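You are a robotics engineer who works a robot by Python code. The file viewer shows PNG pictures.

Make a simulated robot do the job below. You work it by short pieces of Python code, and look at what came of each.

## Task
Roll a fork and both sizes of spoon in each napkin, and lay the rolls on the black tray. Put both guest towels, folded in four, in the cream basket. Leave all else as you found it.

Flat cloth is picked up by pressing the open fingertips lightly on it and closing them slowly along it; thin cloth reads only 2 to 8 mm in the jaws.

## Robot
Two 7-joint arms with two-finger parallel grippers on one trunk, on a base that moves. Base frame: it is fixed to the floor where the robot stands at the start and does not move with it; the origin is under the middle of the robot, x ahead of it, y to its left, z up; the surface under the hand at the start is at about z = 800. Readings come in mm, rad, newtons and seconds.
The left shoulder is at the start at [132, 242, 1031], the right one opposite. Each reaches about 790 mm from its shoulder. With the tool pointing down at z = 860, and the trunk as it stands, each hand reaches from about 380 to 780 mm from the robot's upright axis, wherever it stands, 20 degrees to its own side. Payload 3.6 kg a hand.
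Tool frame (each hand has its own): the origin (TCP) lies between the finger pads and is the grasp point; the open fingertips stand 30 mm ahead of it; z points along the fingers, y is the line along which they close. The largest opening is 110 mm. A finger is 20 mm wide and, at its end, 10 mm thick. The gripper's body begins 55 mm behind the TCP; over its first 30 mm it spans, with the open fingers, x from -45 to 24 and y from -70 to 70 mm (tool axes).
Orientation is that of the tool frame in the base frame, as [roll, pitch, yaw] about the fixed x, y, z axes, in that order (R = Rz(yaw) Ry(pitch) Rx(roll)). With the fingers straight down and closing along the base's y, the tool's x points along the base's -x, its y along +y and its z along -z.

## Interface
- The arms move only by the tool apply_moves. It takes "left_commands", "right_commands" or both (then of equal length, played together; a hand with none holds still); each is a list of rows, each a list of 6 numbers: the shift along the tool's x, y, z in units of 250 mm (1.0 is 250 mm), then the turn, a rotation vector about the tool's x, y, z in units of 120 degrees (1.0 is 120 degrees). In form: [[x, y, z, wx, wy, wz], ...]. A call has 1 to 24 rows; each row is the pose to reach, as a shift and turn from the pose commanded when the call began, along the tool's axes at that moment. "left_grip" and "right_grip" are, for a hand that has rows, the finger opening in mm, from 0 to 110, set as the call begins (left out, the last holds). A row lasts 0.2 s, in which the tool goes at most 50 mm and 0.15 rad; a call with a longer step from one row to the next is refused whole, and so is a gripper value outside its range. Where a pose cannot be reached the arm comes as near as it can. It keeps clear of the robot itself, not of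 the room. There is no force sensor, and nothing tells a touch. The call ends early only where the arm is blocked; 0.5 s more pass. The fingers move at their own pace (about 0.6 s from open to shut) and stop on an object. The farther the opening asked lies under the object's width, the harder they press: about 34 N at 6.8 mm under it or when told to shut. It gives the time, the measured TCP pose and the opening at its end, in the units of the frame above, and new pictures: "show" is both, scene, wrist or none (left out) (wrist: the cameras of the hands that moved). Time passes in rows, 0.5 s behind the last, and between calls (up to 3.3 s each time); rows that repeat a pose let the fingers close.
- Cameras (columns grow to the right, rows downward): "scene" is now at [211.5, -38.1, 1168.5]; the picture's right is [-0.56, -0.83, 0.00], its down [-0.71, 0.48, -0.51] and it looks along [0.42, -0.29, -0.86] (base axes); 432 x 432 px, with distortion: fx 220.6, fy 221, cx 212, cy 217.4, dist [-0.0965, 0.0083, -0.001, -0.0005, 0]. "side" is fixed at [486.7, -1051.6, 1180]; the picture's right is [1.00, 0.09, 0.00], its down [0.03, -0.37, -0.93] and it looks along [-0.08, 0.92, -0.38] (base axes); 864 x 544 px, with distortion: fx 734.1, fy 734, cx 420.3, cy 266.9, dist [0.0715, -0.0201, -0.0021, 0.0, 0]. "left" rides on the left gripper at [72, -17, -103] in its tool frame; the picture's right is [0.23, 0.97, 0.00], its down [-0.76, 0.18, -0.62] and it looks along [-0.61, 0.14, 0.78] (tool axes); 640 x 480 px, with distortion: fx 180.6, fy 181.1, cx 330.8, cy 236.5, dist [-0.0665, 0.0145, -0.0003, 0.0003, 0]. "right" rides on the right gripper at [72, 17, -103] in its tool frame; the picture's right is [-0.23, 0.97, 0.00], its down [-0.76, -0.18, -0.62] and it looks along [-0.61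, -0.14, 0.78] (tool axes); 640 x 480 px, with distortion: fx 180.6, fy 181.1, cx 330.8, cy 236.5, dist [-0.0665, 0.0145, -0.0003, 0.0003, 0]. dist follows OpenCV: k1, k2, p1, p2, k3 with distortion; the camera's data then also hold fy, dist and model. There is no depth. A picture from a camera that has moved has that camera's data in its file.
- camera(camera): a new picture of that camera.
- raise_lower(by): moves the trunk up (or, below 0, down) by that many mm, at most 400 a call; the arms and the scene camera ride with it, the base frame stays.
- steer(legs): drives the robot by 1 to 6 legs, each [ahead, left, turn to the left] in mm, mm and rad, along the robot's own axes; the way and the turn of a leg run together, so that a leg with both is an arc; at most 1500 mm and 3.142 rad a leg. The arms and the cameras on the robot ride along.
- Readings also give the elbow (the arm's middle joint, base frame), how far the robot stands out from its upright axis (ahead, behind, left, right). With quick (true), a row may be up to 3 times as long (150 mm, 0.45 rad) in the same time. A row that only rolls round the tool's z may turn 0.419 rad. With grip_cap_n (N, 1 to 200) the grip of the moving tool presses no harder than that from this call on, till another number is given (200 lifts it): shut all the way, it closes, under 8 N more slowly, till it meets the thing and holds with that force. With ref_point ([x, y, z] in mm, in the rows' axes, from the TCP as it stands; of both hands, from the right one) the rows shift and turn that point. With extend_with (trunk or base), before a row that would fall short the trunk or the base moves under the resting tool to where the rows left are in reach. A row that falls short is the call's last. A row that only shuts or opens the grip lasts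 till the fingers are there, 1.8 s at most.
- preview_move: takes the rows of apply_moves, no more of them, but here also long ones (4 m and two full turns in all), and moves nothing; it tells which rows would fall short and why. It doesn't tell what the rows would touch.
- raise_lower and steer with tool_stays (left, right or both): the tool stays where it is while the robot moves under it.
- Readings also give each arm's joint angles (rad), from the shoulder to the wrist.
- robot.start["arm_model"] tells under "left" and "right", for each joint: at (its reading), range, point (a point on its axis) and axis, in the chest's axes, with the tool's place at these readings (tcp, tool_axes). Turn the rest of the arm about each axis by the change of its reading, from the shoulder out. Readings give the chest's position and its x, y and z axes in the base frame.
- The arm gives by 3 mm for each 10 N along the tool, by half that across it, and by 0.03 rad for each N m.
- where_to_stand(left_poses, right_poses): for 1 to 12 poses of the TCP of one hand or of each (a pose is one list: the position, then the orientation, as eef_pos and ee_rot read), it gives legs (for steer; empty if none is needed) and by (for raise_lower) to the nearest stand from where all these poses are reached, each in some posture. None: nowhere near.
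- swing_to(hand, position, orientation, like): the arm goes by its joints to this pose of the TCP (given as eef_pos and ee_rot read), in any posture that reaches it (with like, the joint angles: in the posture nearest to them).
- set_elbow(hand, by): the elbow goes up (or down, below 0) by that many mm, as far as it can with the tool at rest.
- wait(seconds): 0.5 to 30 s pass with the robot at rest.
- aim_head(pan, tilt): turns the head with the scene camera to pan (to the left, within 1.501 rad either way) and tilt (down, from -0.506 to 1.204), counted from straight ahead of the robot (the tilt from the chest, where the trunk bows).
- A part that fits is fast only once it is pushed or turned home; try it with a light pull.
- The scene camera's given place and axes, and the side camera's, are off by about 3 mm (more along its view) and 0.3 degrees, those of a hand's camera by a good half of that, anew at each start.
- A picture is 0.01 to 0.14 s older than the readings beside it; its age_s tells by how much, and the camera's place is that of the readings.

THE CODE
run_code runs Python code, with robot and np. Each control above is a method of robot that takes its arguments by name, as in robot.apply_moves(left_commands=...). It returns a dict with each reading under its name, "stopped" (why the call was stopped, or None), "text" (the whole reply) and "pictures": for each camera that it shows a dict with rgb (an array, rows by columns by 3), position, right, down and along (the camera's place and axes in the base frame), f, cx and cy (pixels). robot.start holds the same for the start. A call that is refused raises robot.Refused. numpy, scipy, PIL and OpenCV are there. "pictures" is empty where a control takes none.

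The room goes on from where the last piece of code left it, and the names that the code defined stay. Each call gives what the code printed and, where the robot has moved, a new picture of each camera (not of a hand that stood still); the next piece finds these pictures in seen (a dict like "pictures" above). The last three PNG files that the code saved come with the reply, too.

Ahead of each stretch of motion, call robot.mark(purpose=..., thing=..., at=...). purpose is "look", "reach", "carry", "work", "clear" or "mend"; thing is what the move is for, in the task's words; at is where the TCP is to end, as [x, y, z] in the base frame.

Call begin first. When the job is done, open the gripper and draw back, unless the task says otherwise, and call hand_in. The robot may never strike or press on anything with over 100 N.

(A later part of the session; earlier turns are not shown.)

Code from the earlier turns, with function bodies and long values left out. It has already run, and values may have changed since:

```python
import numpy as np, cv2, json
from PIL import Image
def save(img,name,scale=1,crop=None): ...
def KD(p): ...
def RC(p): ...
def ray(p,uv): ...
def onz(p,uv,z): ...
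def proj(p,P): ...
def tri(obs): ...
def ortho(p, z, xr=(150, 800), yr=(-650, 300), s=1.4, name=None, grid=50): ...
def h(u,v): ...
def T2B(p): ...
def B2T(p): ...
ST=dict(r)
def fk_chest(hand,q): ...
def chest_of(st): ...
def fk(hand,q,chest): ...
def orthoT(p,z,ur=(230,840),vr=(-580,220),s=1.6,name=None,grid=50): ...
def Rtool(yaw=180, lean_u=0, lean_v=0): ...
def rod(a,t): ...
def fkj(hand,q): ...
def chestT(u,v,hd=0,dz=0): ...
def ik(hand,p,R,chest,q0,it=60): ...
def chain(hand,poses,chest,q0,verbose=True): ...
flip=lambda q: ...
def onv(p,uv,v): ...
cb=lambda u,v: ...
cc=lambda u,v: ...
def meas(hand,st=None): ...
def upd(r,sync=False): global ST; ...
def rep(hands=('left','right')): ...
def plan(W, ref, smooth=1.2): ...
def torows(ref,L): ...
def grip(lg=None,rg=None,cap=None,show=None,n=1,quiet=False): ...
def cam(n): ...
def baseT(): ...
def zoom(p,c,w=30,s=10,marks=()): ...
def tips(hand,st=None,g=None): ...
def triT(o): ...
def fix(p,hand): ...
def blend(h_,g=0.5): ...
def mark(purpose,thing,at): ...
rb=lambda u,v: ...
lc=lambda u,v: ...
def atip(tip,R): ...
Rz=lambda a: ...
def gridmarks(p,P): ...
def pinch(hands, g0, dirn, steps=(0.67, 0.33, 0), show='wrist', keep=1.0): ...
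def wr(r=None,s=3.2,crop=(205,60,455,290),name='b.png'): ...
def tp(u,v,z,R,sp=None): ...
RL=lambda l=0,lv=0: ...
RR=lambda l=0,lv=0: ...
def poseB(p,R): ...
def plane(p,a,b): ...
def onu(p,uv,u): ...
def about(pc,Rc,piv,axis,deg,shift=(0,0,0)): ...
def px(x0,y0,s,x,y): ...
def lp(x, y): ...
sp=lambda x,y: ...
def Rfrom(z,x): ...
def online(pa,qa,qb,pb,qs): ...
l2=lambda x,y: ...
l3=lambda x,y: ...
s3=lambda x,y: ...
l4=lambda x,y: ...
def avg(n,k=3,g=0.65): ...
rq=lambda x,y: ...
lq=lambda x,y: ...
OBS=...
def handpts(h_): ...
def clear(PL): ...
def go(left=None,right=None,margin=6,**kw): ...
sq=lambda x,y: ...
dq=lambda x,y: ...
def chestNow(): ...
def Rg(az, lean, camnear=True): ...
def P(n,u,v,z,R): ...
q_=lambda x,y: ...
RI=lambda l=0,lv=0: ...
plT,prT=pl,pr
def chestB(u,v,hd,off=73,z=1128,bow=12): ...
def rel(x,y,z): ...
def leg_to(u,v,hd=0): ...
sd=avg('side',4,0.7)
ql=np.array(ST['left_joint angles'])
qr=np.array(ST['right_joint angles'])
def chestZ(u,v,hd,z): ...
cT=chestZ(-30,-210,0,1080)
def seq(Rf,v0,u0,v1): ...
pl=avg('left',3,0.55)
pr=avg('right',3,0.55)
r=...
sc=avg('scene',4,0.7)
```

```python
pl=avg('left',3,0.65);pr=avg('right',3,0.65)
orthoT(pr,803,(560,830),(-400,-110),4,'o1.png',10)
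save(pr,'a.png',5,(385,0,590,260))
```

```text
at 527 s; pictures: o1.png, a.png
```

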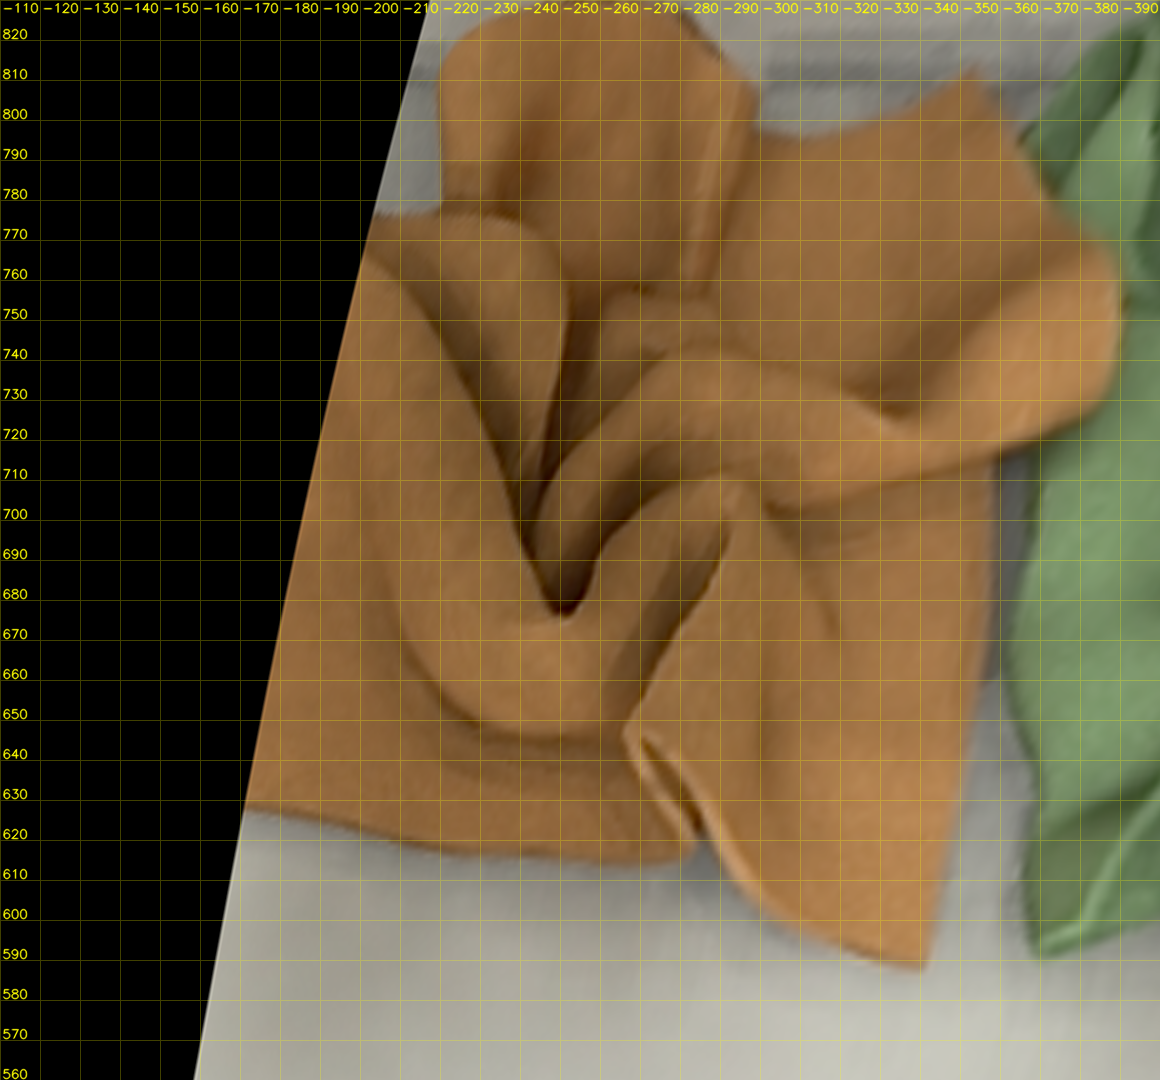

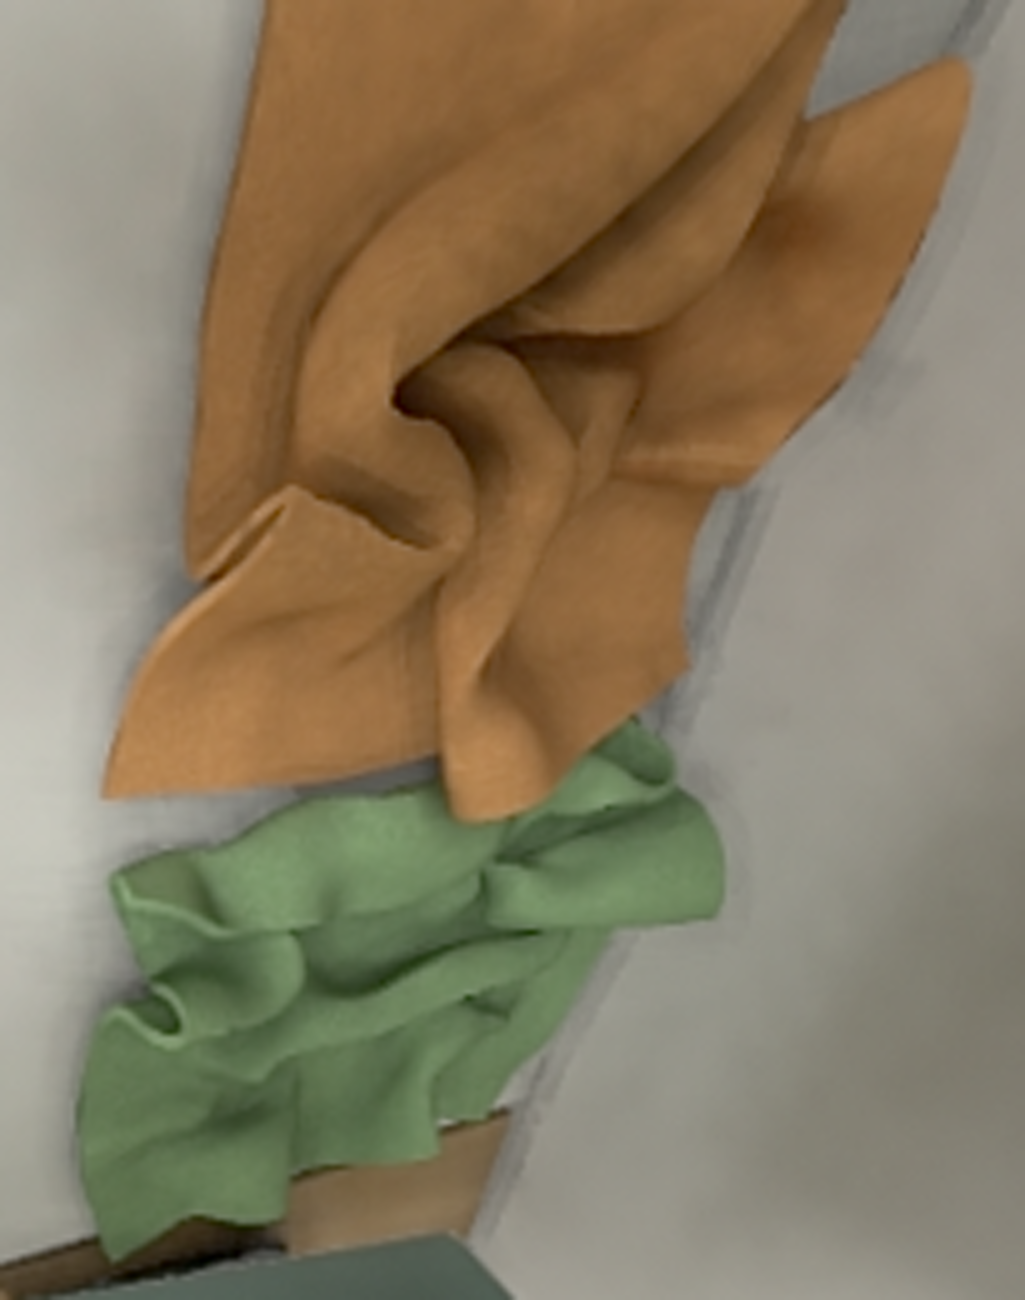

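```python
save(pl,'a.png',10,(365,185,465,285))
print(B2T(onz(pl,(402.5,199.3),802)).round(1))
RLo=Rz(-13)@RL(4,-6);RRo=Rz(-10)@RI(4,0)
cLo=np.array([636,-143]);cRo=np.array([590,-341])
def inside(c,az,a,b): # a along the side edge (away), b to the left
    t=np.radians(az);return c+a*np.array([np.cos(t),np.sin(t)])+b*np.array([-np.sin(t),np.cos(t)])
pLo=inside(cLo,-14,30,-15);pRo=inside(cRo,-10,30,15);print(pLo,pRo)
kw=dict(left=[tp(520,-130,850,Rz(-7)@RL(14,-3)),tp(610,-155,822,Rz(-12)@RL(12,-5)),tp(*pLo,812,Rz(-13)@RL(7,-6),24),tp(*pLo,801,RLo,12)],
        right=[tp(510,-320,850,Rz(-5)@RI(14)),tp(580,-328,824,Rz(-10)@RI(12)),tp(*pRo,813,Rz(-10)@RI(7),24),tp(*pRo,801,RRo,12)],lg=45,rg=45)
go(**kw,dry=True)
ch=chestNow();ql=np.array(ST['left_joint angles']);qr=np.array(ST['right_joint angles'])
chain('left',[('w',w[0],w[1]) for w in kw['left']],ch,ql);chain('right',[('w',w[0],w[1]) for w in kw['right']],ch,qr);
```

```text
[ 634.2 -147.   802. ]
[ 661.48004335 -164.81209276] [ 622.14895526 -331.43732903]
clearance {'left': (10.6, 'wrist', 'shelf', 5), 'right': (12.9, 'wrist', 'shelf', 6)}
10 rows; every row is in reach
l w              err    0   0 q [ 1.8  0.5 -1.8  1.9  1.7 -1.5  0.2] elb [ 385.  159. 1121.] wr [ 469. -112. 1063.]
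l w              err    0   0 q [ 1.7  0.3 -1.7  1.3  1.8 -1.4 -0.3] elb [ 401.  103. 1087.] wr [ 569. -127. 1036.]
l w              err    0   0 q [ 1.6  0.1 -1.6  0.8  2.  -1.5 -0.6] elb [ 406.   28. 1074.] wr [ 641. -136. 1029.]
l w              err    0   0 q [ 1.6 -0.  -1.6  0.6  2.  -1.6 -0.7] elb [ 404.    2. 1068.] wr [ 652. -139. 1019.]
r w              err    0   0 q [ 1.9  0.5 -1.9  1.9 -2.3  1.5 -0.5] elb [ 379. -582. 1145.] wr [ 457. -315. 1063.]
r w              err    0   0 q [ 1.8  0.4 -1.9  1.6 -2.2  1.4 -0.6] elb [ 390. -556. 1124.] wr [ 535. -320. 1039.]
r w              err    0   0 q [ 1.8  0.3 -1.9  1.2 -2.   1.5 -0.9] elb [ 399. -524. 1111.] wr [ 596. -327. 1031.]
r w              err    0   0 q [ 1.7  0.3 -1.9  1.1 -2.   1.5 -1. ] elb [ 401. -515. 1102.] wr [ 607. -329. 1020.]
at 527 s; pictures: scene, side, a.png
```

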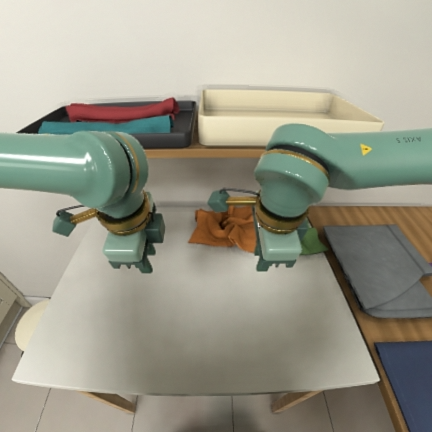

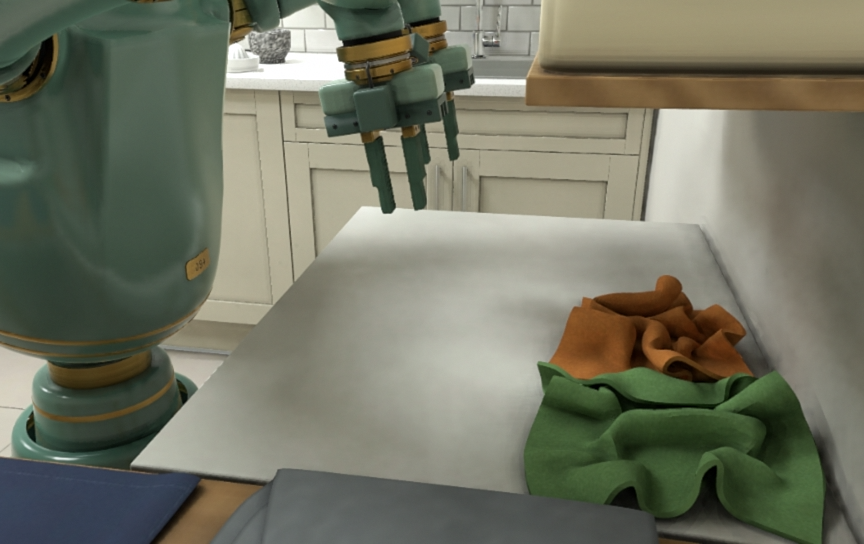

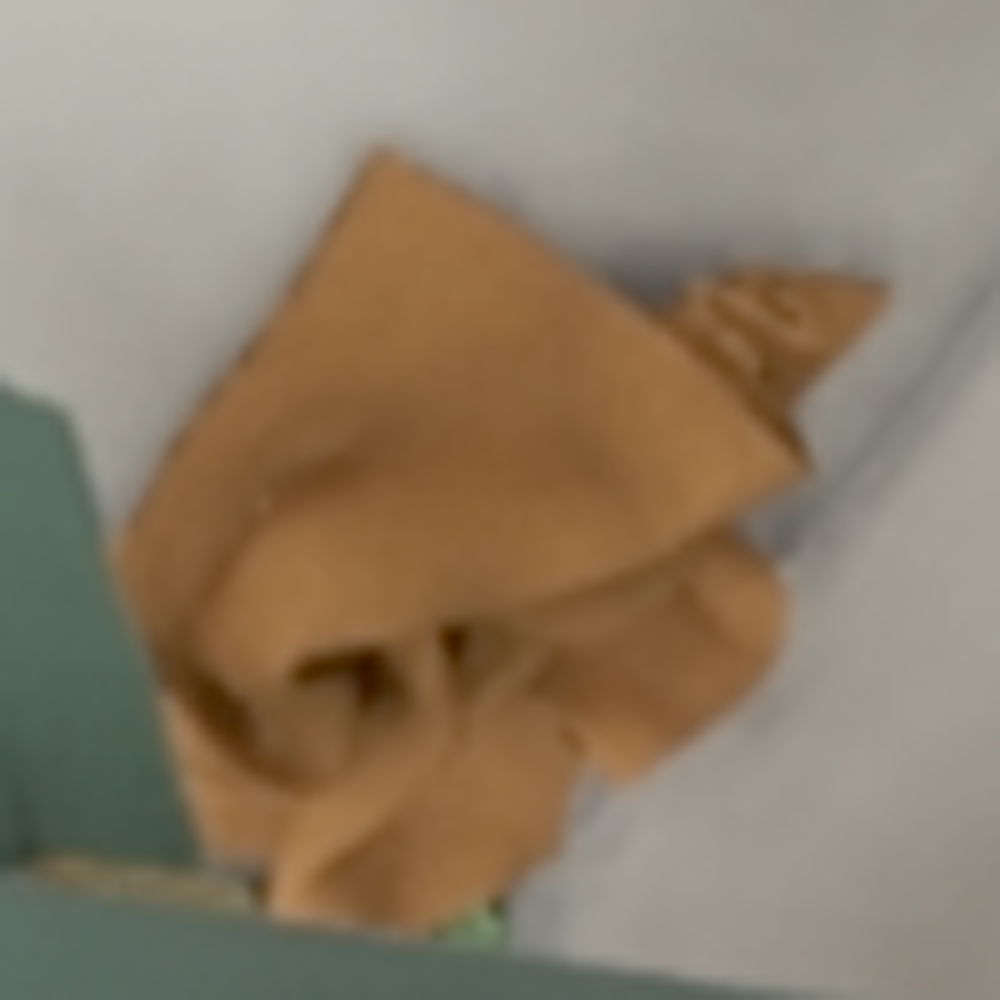

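```python
def forearm():
    for h_ in('left','right'):
        e=B2T(ST[h_+'_elbow']);p,R=meas(h_);w=p-190*R[:,2]
        t=np.linspace(0,1,41)[:,None];X=e+(w-e)*t;rad=58-14*t[:,0]
        lo,hi=OBS['shelf'];d=np.linalg.norm(np.maximum(np.maximum(np.array(lo)-X,X-np.array(hi)),0),axis=1)-rad
        print(h_,'forearm-shelf',d.min().round(1),'wrist',w.round())
mark('reach','near corners of the orange guest towel',(620,-331,831))
r=go(left=[tp(500,-125,860,Rz(-7)@RL(14,-3)),tp(570,-150,826,Rz(-11)@RL(14,-5)),tp(625,-160,818,Rz(-13)@RL(11,-6),30)],
     right=[tp(490,-318,860,Rz(-5)@RI(14)),tp(545,-325,828,Rz(-9)@RI(14)),tp(590,-328,819,Rz(-10)@RI(11),30)],lg=45,rg=45,cap=25)
forearm()
pl=avg('left',3,0.65);pr=avg('right',3,0.65)
orthoT(pl,803,(590,760),(-260,-110),5,'o1.png',10);orthoT(pr,803,(560,730),(-380,-230),5,'o2.png',10);
```

```text
left T [ 620.  -155.2  846.6] d [-0.1  0.5 -0.7] da 0.2 grip 45.2 q [ 1.64  0.26 -1.66  1.21  1.84 -1.42 -0.4 ] elb [ 402.   88. 1078.]
right T [ 583.  -327.4  846.2] d [-1.4 -0.4 -2.2] da 0.1 grip 44.5 q [ 1.78  0.41 -1.87  1.5  -2.15  1.44 -0.67] elb [ 389. -546. 1118.]
left forearm-shelf 18.9 wrist [ 589. -128. 1032.]
right forearm-shelf 29.1 wrist [ 548. -321. 1033.]
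at 529 s; pictures: scene, right, left, side, o1.png, o2.png
```

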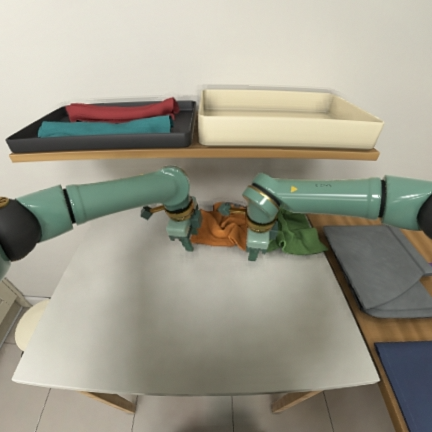

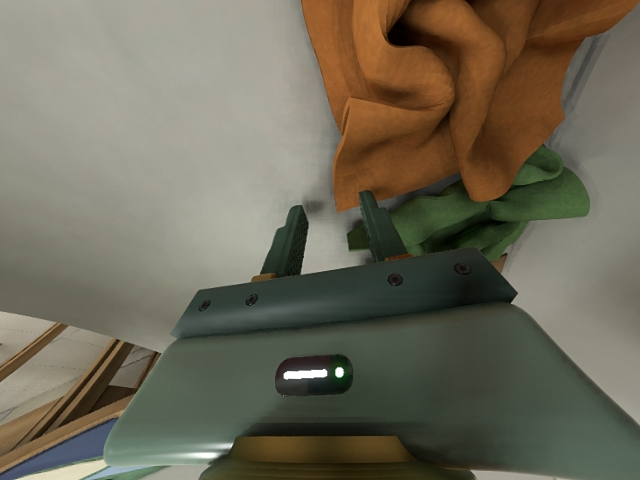

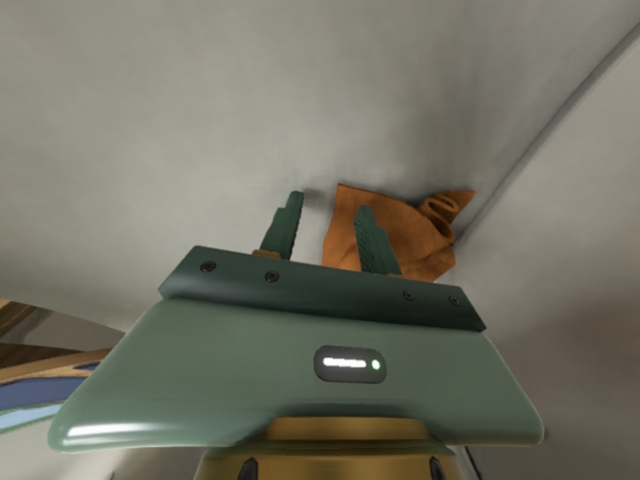

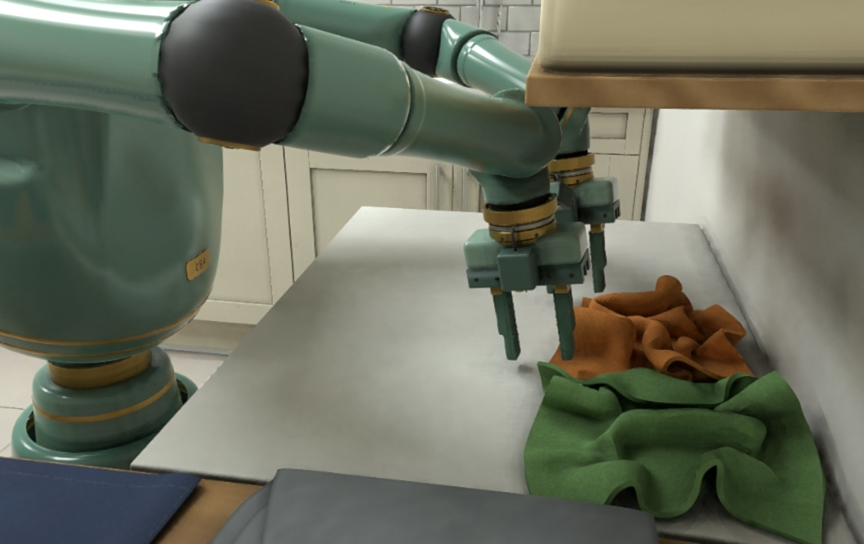

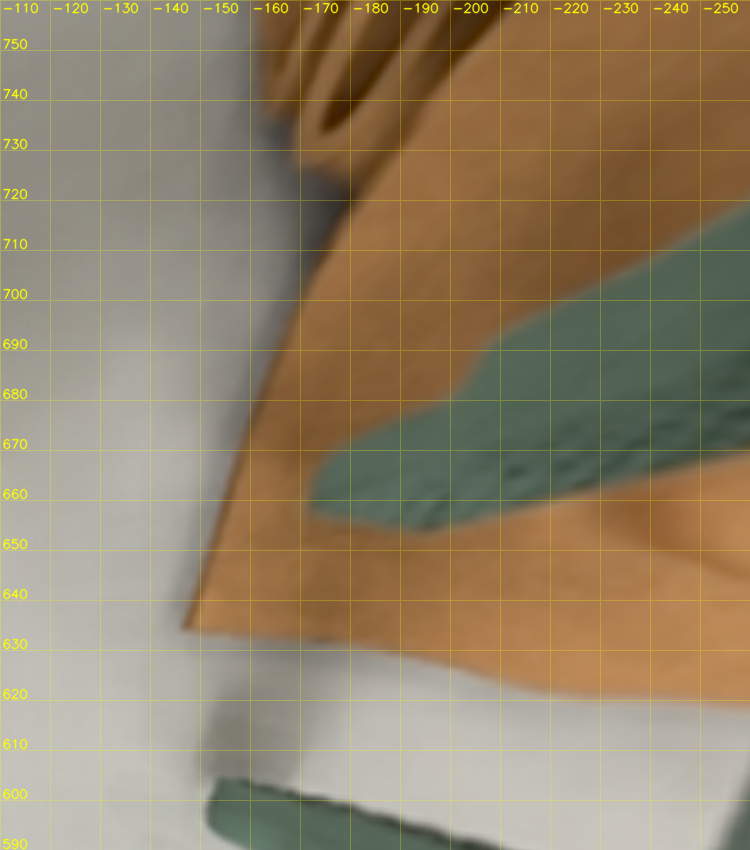

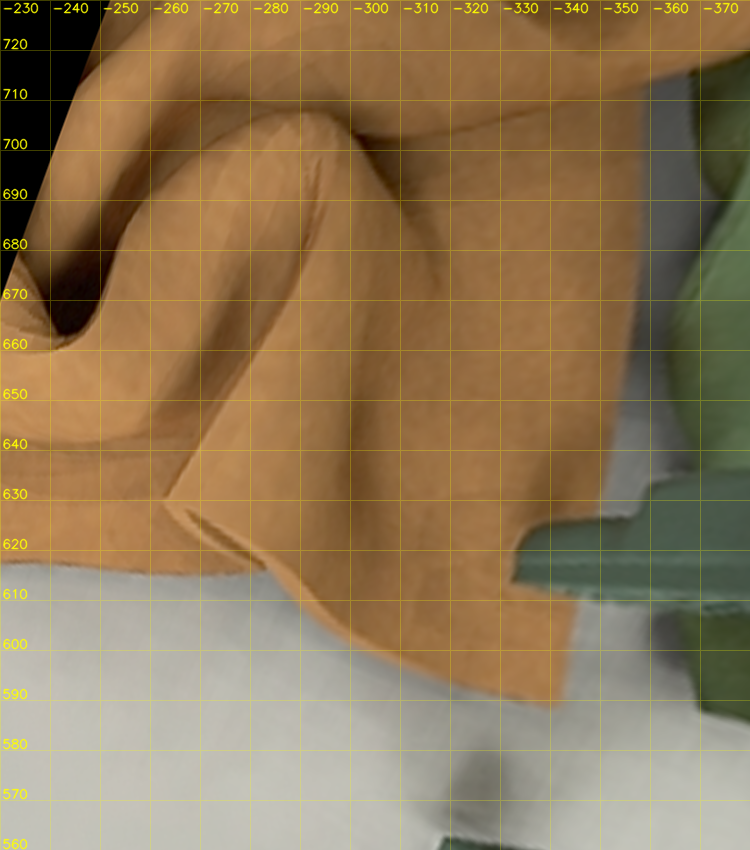

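```python
RLo=Rz(-13)@RL(2,-7);RRo=Rz(-10)@RI(2,0)
pLo=inside(np.array([633,-146.]),-15,29,-14);pRo=inside(np.array([589.5,-342]),-10,29,14)
kw=dict(left=[tp(*pLo,813,Rz(-13)@RL(5,-7),20),tp(*pLo,800.8,RLo,8)],right=[tp(*pRo,812,Rz(-10)@RI(5),20),tp(*pRo,800,RRo,8)])
go(**kw,dry=True)
r=go(**kw);forearm()
print(tips('left')[:,2].round(1),tips('right')[:,2].round(1))
r=pinch(('left','right'),45,{'left':Rz(-13)@[1,0,0],'right':Rz(-10)@[1,0,0]},show=None,keep=0.0)
pl=avg('left');pr=avg('right')
wr({'pictures':{'left':pl,'right':pr}},3.2,(205,60,455,290))
```

```text
clearance {'left': (15.8, 'wrist', 'shelf', 0), 'right': (15.7, 'wrist', 'shelf', 0)}
5 rows; every row is in reach
left T [ 657.1 -163.   833.8] d [-0.1  0.3  3.2] da 0.3 grip 45.0 q [ 1.59 -0.04 -1.56  0.53  2.04 -1.61 -0.76] elb [ 401.   -5. 1069.]
right T [ 619.7 -332.9  833.3] d [0.3 0.2 3.3] da 0.2 grip 44.4 q [ 1.72  0.29 -1.85  1.11 -1.95  1.5  -1.02] elb [ 401. -512. 1104.]
left forearm-shelf 16.0 wrist [ 656. -139. 1022.]
right forearm-shelf 12.8 wrist [ 613. -332. 1023.]
[804.5 802.  804.1 801.7 806.1 803.6 806.4 804. ] [802.5 802.5 802.1 802.2 804.1 804.2 804.5 804.5]
left T [ 655.6 -164.3  833.7] d [-1.6 -1.1  3.1] da 0.4 grip 4.9 q [ 1.59 -0.04 -1.56  0.52  2.04 -1.61 -0.76] elb [ 401.  -10. 1068.]
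right T [ 619.2 -332.   833.6] d [-0.3  1.1  3.6] da 0.2 grip 5.1 q [ 1.72  0.29 -1.85  1.1  -1.95  1.51 -1.03] elb [ 402. -510. 1100.]
at 534 s; pictures: scene, right, left, side, b.png
```

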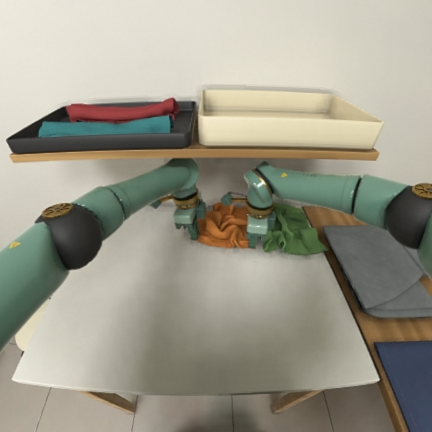

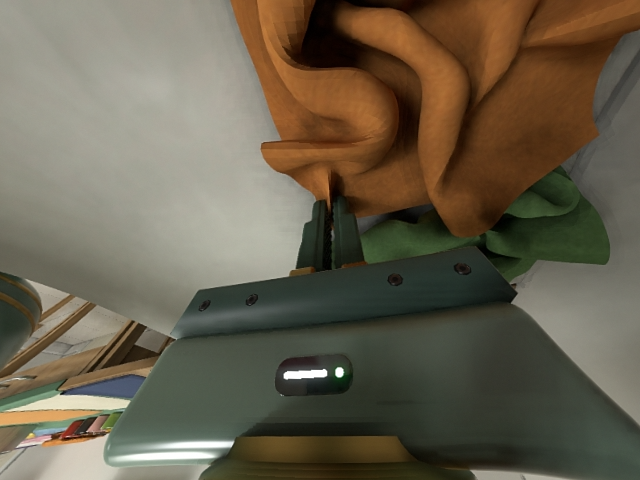

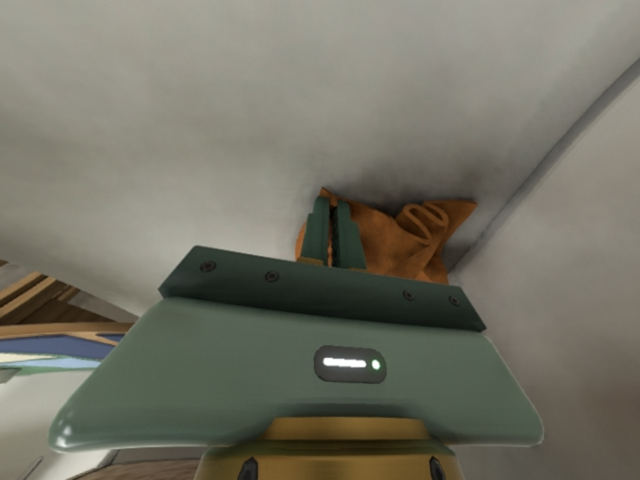

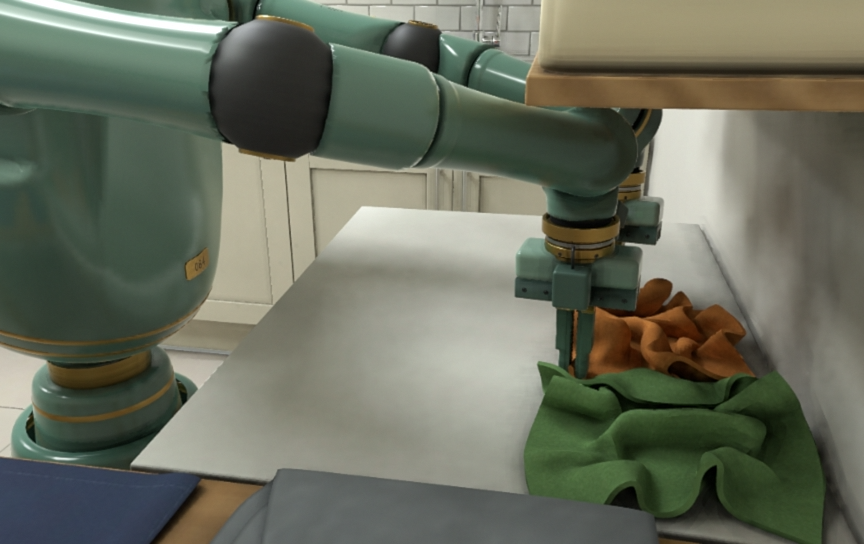

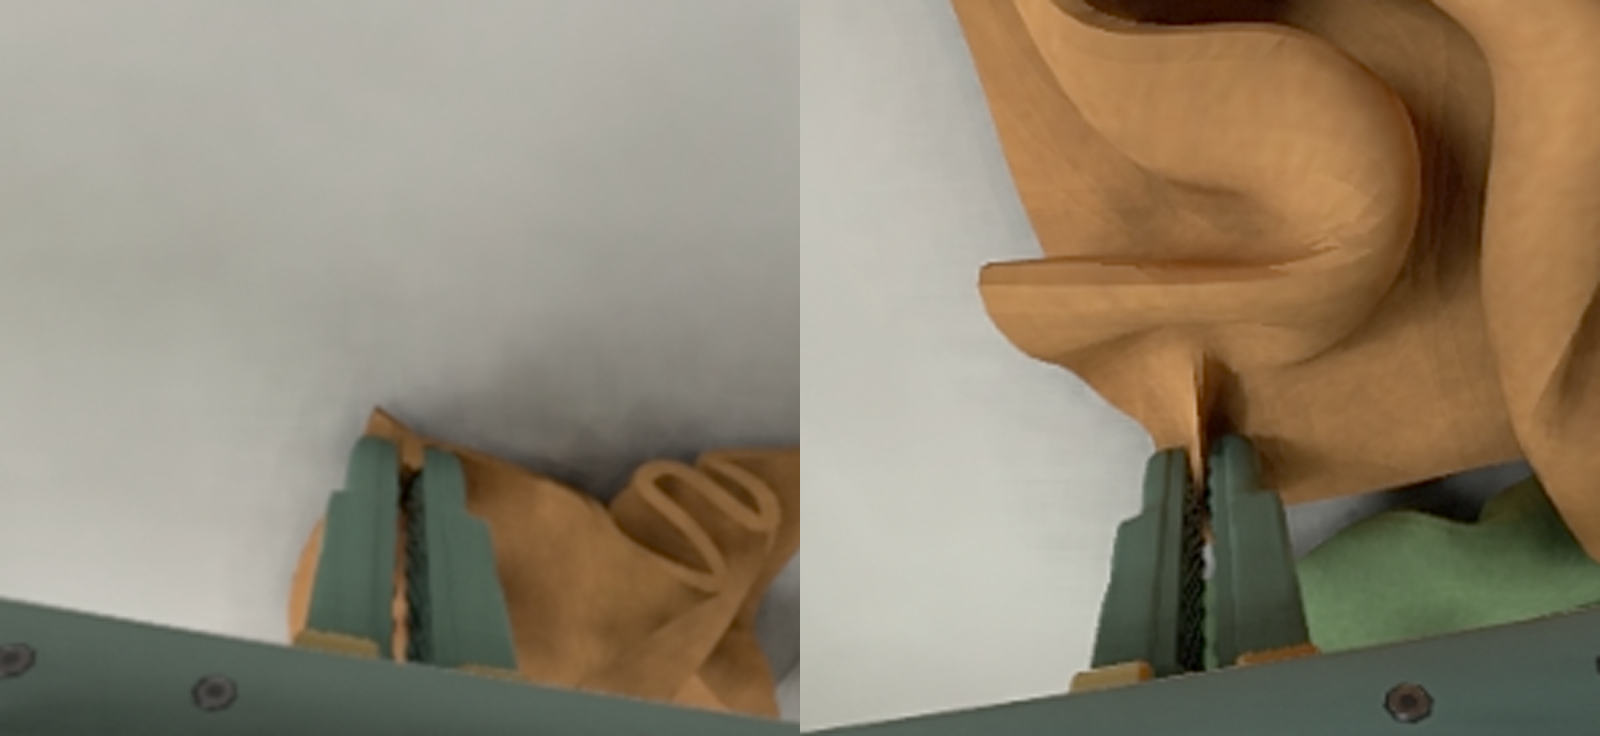

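```python
import inspect
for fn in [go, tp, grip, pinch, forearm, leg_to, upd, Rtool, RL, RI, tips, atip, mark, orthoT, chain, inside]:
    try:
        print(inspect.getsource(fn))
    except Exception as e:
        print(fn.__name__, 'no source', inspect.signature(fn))
ps=cam('scene'); save(ps,'scene.png',2)
pd=cam('side'); save(pd,'side.png',1.5)
pl=cam('left'); pr=cam('right'); wr({'pictures':{'left':pl,'right':pr}},1.5,None,'wr.png')
```

```text
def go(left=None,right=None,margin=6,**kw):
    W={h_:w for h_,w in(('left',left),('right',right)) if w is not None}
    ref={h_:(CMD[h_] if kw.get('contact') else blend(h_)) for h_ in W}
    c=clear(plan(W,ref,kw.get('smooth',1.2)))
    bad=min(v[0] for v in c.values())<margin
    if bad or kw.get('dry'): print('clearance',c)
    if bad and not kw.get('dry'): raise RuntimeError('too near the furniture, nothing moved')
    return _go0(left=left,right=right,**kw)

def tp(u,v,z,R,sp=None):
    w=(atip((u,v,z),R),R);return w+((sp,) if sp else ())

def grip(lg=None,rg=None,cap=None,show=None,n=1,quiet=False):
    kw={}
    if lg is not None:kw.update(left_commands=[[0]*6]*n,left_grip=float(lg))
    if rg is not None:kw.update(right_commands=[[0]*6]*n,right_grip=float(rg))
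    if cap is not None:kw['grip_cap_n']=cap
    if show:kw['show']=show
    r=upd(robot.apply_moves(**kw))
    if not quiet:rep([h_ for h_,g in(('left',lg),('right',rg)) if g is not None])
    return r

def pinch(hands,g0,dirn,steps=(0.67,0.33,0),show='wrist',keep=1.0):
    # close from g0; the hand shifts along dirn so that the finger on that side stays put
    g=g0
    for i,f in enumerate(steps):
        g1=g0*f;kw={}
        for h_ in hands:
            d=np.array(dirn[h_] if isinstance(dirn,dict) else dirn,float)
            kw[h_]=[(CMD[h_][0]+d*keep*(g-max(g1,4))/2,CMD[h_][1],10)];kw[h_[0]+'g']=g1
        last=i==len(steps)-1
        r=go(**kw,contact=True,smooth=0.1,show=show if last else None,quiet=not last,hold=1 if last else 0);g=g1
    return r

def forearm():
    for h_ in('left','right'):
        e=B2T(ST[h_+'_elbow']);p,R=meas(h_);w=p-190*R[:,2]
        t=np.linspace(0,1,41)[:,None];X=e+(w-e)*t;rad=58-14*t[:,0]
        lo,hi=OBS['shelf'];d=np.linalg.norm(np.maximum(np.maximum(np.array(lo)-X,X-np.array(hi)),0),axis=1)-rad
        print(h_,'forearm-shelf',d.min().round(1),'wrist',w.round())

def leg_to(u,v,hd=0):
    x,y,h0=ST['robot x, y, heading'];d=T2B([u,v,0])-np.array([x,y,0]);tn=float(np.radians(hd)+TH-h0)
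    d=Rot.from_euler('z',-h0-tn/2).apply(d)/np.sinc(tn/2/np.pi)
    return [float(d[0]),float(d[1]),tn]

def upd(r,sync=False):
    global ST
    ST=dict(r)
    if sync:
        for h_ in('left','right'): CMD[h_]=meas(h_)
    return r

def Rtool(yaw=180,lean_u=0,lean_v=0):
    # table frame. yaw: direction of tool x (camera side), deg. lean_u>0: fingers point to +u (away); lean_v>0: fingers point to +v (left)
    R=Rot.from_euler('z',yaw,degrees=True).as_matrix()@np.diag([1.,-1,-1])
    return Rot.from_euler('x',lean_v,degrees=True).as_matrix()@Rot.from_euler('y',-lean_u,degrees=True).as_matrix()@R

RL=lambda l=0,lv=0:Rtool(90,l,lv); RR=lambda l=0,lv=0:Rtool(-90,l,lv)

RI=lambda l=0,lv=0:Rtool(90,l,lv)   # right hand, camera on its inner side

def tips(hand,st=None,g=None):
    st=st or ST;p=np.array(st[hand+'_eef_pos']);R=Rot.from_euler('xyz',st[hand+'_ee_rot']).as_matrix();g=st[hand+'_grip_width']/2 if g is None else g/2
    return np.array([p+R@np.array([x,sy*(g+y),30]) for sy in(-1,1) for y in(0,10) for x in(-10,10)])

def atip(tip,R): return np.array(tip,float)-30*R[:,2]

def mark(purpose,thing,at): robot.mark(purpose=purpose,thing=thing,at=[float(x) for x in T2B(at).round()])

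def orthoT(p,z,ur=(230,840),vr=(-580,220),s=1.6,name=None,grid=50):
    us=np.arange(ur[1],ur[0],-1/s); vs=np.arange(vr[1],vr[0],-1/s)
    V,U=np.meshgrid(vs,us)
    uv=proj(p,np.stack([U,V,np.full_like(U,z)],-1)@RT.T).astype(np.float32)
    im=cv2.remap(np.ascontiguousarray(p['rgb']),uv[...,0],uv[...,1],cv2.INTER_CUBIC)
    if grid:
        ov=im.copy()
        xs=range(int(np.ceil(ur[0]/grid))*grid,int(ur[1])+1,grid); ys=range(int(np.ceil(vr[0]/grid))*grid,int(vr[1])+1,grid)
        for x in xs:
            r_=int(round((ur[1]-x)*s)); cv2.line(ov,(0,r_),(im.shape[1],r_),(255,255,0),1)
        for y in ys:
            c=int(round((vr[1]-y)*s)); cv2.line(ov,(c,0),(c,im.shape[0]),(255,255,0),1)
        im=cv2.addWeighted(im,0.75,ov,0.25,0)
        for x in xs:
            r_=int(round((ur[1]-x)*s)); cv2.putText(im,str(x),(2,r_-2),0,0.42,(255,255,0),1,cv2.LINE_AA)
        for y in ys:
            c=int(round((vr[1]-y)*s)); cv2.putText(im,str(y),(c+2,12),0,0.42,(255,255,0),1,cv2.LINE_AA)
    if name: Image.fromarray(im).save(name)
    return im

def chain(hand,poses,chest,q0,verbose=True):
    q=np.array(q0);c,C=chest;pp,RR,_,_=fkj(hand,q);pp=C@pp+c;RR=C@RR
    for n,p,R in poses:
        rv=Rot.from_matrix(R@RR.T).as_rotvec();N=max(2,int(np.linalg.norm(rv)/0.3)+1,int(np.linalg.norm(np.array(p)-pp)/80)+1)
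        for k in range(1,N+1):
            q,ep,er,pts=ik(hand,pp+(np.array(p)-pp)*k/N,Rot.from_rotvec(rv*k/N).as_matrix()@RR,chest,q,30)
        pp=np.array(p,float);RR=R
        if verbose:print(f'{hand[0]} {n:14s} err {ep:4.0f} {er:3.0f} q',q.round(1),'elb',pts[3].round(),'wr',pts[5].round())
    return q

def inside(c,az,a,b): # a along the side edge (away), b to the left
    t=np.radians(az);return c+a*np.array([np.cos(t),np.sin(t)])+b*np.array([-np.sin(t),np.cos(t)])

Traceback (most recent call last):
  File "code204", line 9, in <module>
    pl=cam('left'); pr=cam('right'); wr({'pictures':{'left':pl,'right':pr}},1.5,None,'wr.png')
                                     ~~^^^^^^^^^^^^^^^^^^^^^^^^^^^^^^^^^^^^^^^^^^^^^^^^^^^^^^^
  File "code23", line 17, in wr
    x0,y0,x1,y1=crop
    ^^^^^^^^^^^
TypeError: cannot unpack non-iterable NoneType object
at 534 s; pictures: scene.png, side.png
```

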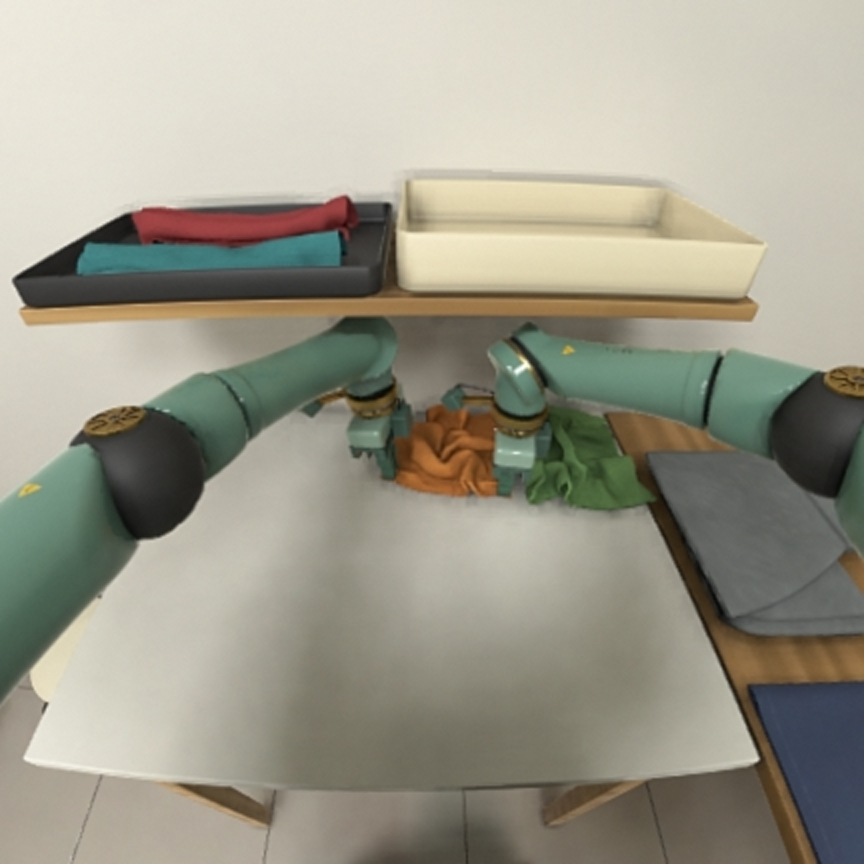

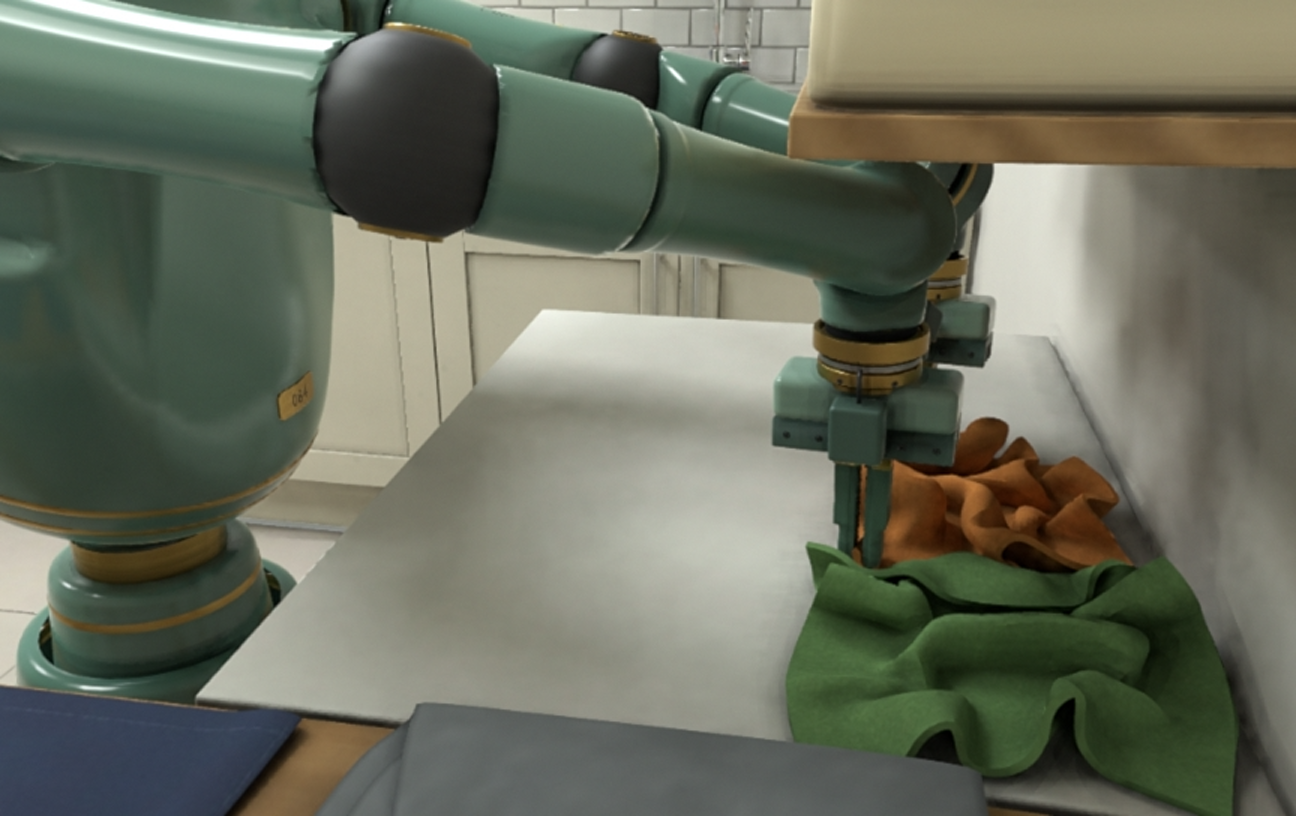

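```python
print(OBS)
wr({'pictures':{'left':pl,'right':pr}},1.4,(0,0,640,480),'wr.png')
print({k:v for k,v in ST.items() if k not in('text','pictures')})
```

```text
{'shelf': ((572, -525, 1104), (830, 195, 1122)), 'wall': ((820, -2000, 0), (900, 2000, 2500)), 'table': ((265, -1200, 770), (820, 185, 800)), 'tray front': ((571, -176, 1122), (583, 180, 1150)), 'tray back': ((793, -176, 1122), (805, 180, 1150)), 'tray left': ((571, 168, 1122), (805, 180, 1150)), 'tray right': ((571, -176, 1122), (805, -164, 1150)), 'basket front': ((583, -500, 1122), (594, -185, 1177)), 'basket back': ((795, -500, 1122), (806, -185, 1177)), 'basket left': ((583, -196, 1122), (806, -185, 1177)), 'basket right': ((583, -500, 1122), (806, -489, 1177))}
{'stopped': None, 'time_s': 533.6, 'left_eef_pos': [635.0, -231.4, 833.7], 'left_ee_rot': [3.105, 0.12, 1.233], 'left_grip_width': 4.9, 'left_joint angles': [1.588, -0.045, -1.555, 0.524, 2.037, -1.611, -0.761], 'left_elbow': [397.5, -51.4, 1067.9], 'right_eef_pos': [581.4, -394.4, 833.6], 'right_ee_rot': [3.109, 0.001, 1.295], 'right_grip_width': 5.1, 'right_joint angles': [1.723, 0.286, -1.85, 1.096, -1.95, 1.51, -1.03], 'right_elbow': [346.5, -549.3, 1100.4], "left joints allow a turn about the tool's z of": [2.269, -3.84], "right joints allow a turn about the tool's z of": [4.363, -1.92], 'trunk travel left (down, up)': [-243.0, 521.0], 'robot x, y, heading': [-18.7, -204.0, -0.111], 'stands out': [713.0, 323.0, 297.0, 378.0], 'chest position': [53.7, -211.7, 1130.2], 'chest axes': [[0.9736, -0.1046, -0.2031], [0.1068, 0.9943, 0.0001], [0.2019, -0.0218, 0.9792]], 'head pan, tilt': [-0.002, 0.721]}
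at 534 s; pictures: wr.png
```

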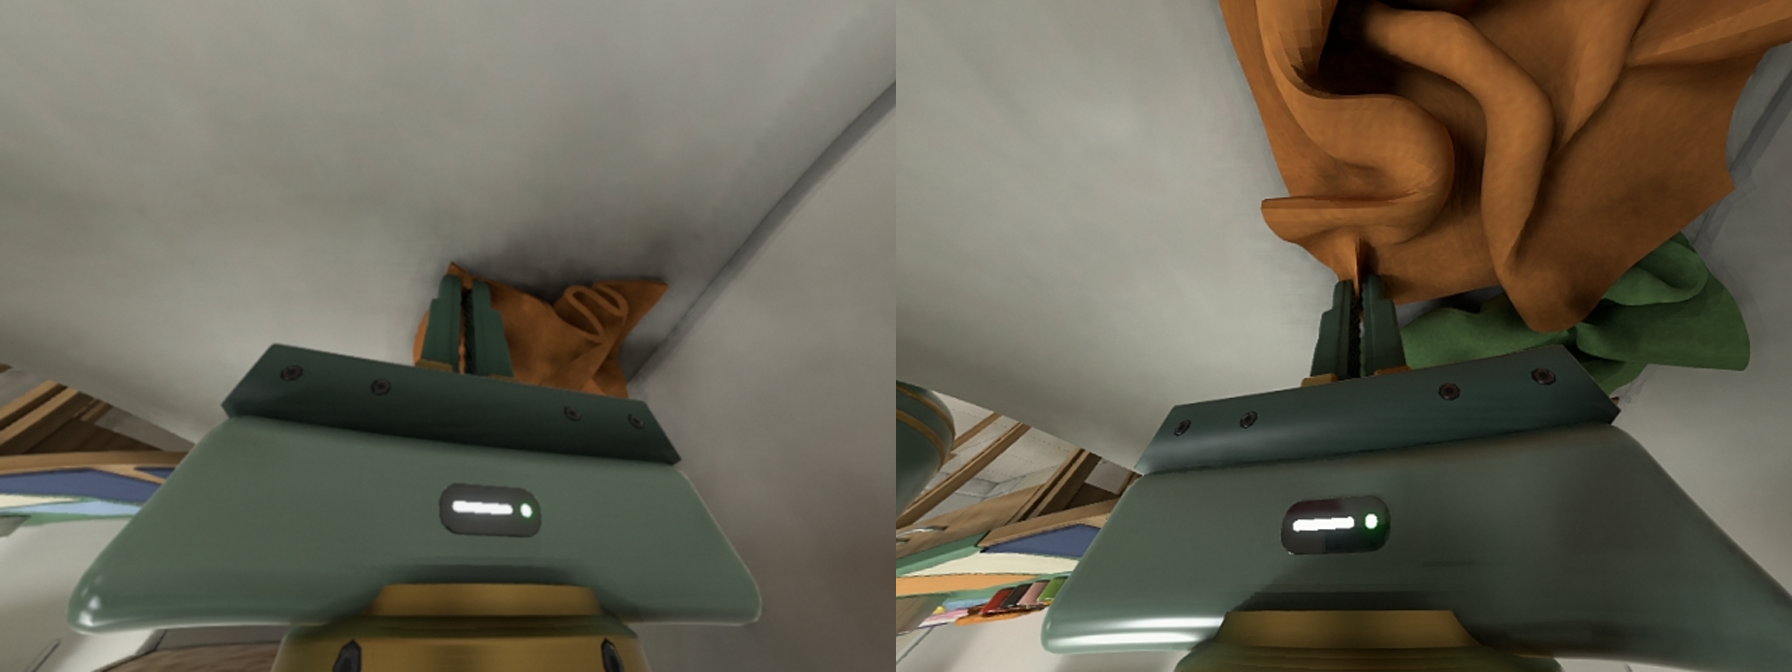

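```python
Lw=[tp(640,-160,808,Rz(-11)@RL(3,-7),25),tp(510,-105,810,Rz(-3)@RL(6,-4),36),tp(440,-85,850,RL(3,-5),36)]
Rw=[tp(605,-330,808,Rz(-9)@RI(3,0),25),tp(500,-327,810,Rz(-3)@RI(6,2),36),tp(440,-327,850,RI(3,5),36)]
PL=go(left=Lw,right=Rw,dry=True)
print(robot.start['arm_model']['left'].keys() if isinstance(robot.start['arm_model']['left'],dict) else '')
print([j['range'] for j in robot.start['arm_model']['left']['joints']] if 'joints' in robot.start['arm_model']['left'] else robot.start['arm_model']['left'])
for hand,sg,Rf in(('left',1,RL),('right',-1,RI)):
    v0=-206
    q=chain(hand,[P('out',440,v0+sg*121,850,Rf(3,-sg*5))],chestNow(),ST[hand+'_joint angles'])
    for bu in (2,):
        ch=chestZ(bu,-205,0,1378)
        q2=chain(hand,[P('up',440,v0+sg*121,1100,Rf(3,-sg*5))],ch,q)
        chain(hand,[P('hang',330,v0+sg*133,1100,Rf(3,-sg*10)),P('edge',250,v0+sg*133,1080,Rf(0,-sg*10)),P('lay',440,v0+sg*133,960,Rf(5,-sg*5)),P('fold',330,v0+sg*133,812,Rf(5,0))],ch,q2)
```

```text
clearance {'left': (21.0, 'wrist', 'shelf', 2), 'right': (20.2, 'wrist', 'shelf', 1)}
9 rows; every row is in reach
dict_keys(['at', 'range', 'point', 'axis', 'slides', 'tcp', 'tool_axes'])
{'at': [2.59775, 0.28484, -1.70746, 1.87047, 2.78781, -1.75894, 2.04273], 'range': [[-1.15192, 2.96706], [-0.40143, 2.56563], [-2.56563, 2.56563], [0.03491, 2.51327], [-2.86234, 2.86234], [-2.86234, 2.86234], [-3.00197, 3.00197]], 'point': [[19.3, 173.8, 0.1], [19.3, 241.9, 0.1], [65.7, 268.2, 77.0], [181.6, 301.9, 261.3], [207.1, 210.1, 278.1], [227.2, 16.0, 262.1], [244.4, 16.0, 209.8]], 'axis': [[0.0, -1.0, 0.0001], [-0.8561, 0.0001, 0.5168], [-0.496, -0.2812, -0.8215], [0.8283, 0.1306, -0.5448], [-0.1025, 0.9914, 0.0819], [-0.8893, 0.3933, 0.2332], [-0.3134, 0.0, 0.9496]], 'slides': [False, False, False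, False, False, False, False], 'tcp': [286.8, 16.0, 81.6], 'tool_axes': [[-0.9496, -0.0005, -0.3134], [-0.0005, 1.0, -0.0002], [0.3134, 0.0, -0.9496]]}
l out            err    0   0 q [ 1.7  0.7 -1.7  2.1  1.9 -1.6  0.3] elb [ 355.  211. 1111.] wr [ 429.  -66. 1069.]
l up             err    0   0 q [ 1.6  0.6 -1.7  1.8  1.9 -1.6  0.1] elb [ 306.  192. 1367.] wr [ 429.  -66. 1319.]
l hang           err    0   0 q [ 1.6  0.8 -1.8  2.3  1.8 -1.5  0.4] elb [ 267.  246. 1364.] wr [ 319.  -35. 1316.]
l edge           err   21   2 q [ 1.6  0.8 -1.9  2.4  1.7 -1.4  0.5] elb [ 275.  237. 1364.] wr [ 277.  -43. 1290.]
l lay            err    0   0 q [ 1.4  0.6 -1.9  1.7  1.6 -1.2  0. ] elb [ 303.  180. 1302.] wr [ 421.  -54. 1178.]
l fold           err    0   0 q [ 1.   0.5 -2.   1.6  1.1 -1.1  0.3] elb [ 273.  152. 1210.] wr [ 311.  -73. 1031.]
r out            err    0   0 q [ 1.8  0.7 -1.8  2.1 -2.1  1.5 -0.6] elb [ 356. -618. 1136.] wr [ 429. -346. 1069.]
r up             err    0   0 q [ 1.7  0.6 -1.9  1.8 -2.   1.4 -0.7] elb [ 308. -598. 1395.] wr [ 428. -346. 1319.]
r hang           err    0   0 q [ 1.7  0.8 -1.9  2.3 -2.1  1.4 -0.4] elb [ 269. -654. 1386.] wr [ 318. -377. 1316.]
r edge           err   21   2 q [ 1.7  0.7 -2.1  2.4 -2.2  1.2 -0.2] elb [ 281. -640. 1393.] wr [ 277. -369. 1290.]
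r lay            err    0   0 q [ 1.5  0.5 -2.1  1.7 -2.1  1.  -0.6] elb [ 316. -577. 1337.] wr [ 421. -358. 1178.]
r fold           err    0   0 q [ 1.2  0.4 -2.2  1.6 -2.6  1.  -0.1] elb [ 297. -542. 1237.] wr [ 311. -339. 1031.]
at 534 s; pictures: scene, side
```

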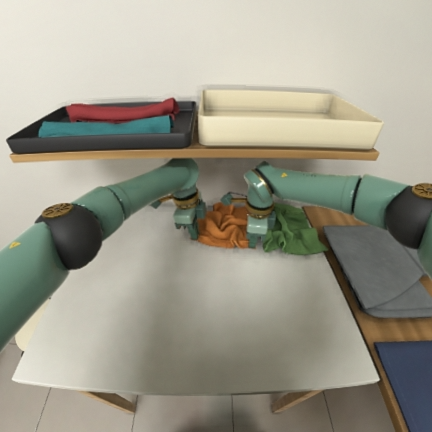

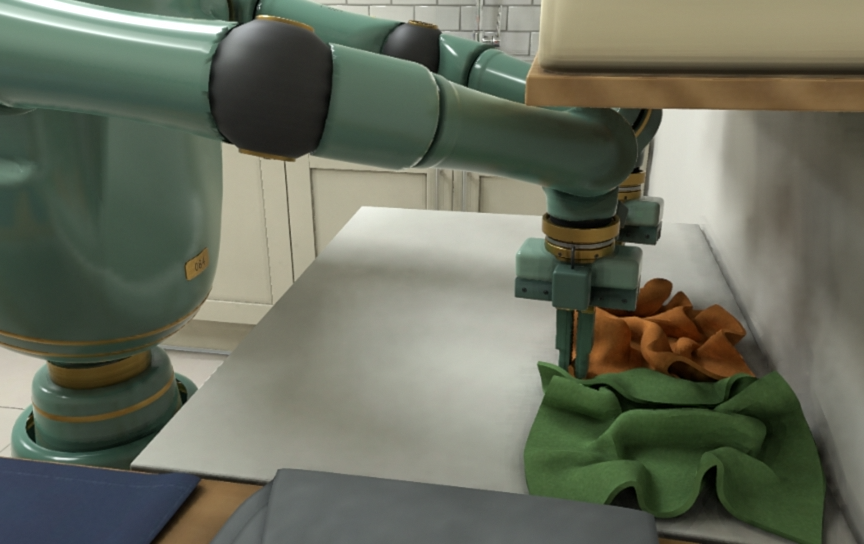

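```python
mark('work','orange guest towel',(440,-327,880))
r=go(left=Lw,right=Rw,show='both')
forearm()
ps=cam('scene'); save(ps,'scene.png',2)
orthoT(ps,805,(250,840),(-560,60),1.4,'o.png')
wr(None,1.4,(0,0,640,480),'wr.png')
```

```text
left T [438.1 -81.8 877.1] d [-0.3  0.6 -2.7] da 0.3 grip 4.6 q [ 1.79  0.69 -1.79  2.1   1.88 -1.53  0.32] elb [ 351.  211. 1125.]
right T [ 436.5 -332.9  876.3] d [-2.  -3.2 -3.5] da 0.2 grip 4.6 q [ 1.83  0.68 -1.84  2.09 -2.12  1.48 -0.57] elb [ 352. -624. 1133.]
left forearm-shelf 105.7 wrist [ 427.  -65. 1066.]
right forearm-shelf 106.5 wrist [ 427. -350. 1065.]
at 536 s; pictures: scene, right, left, side, scene.png, o.png, wr.png
```

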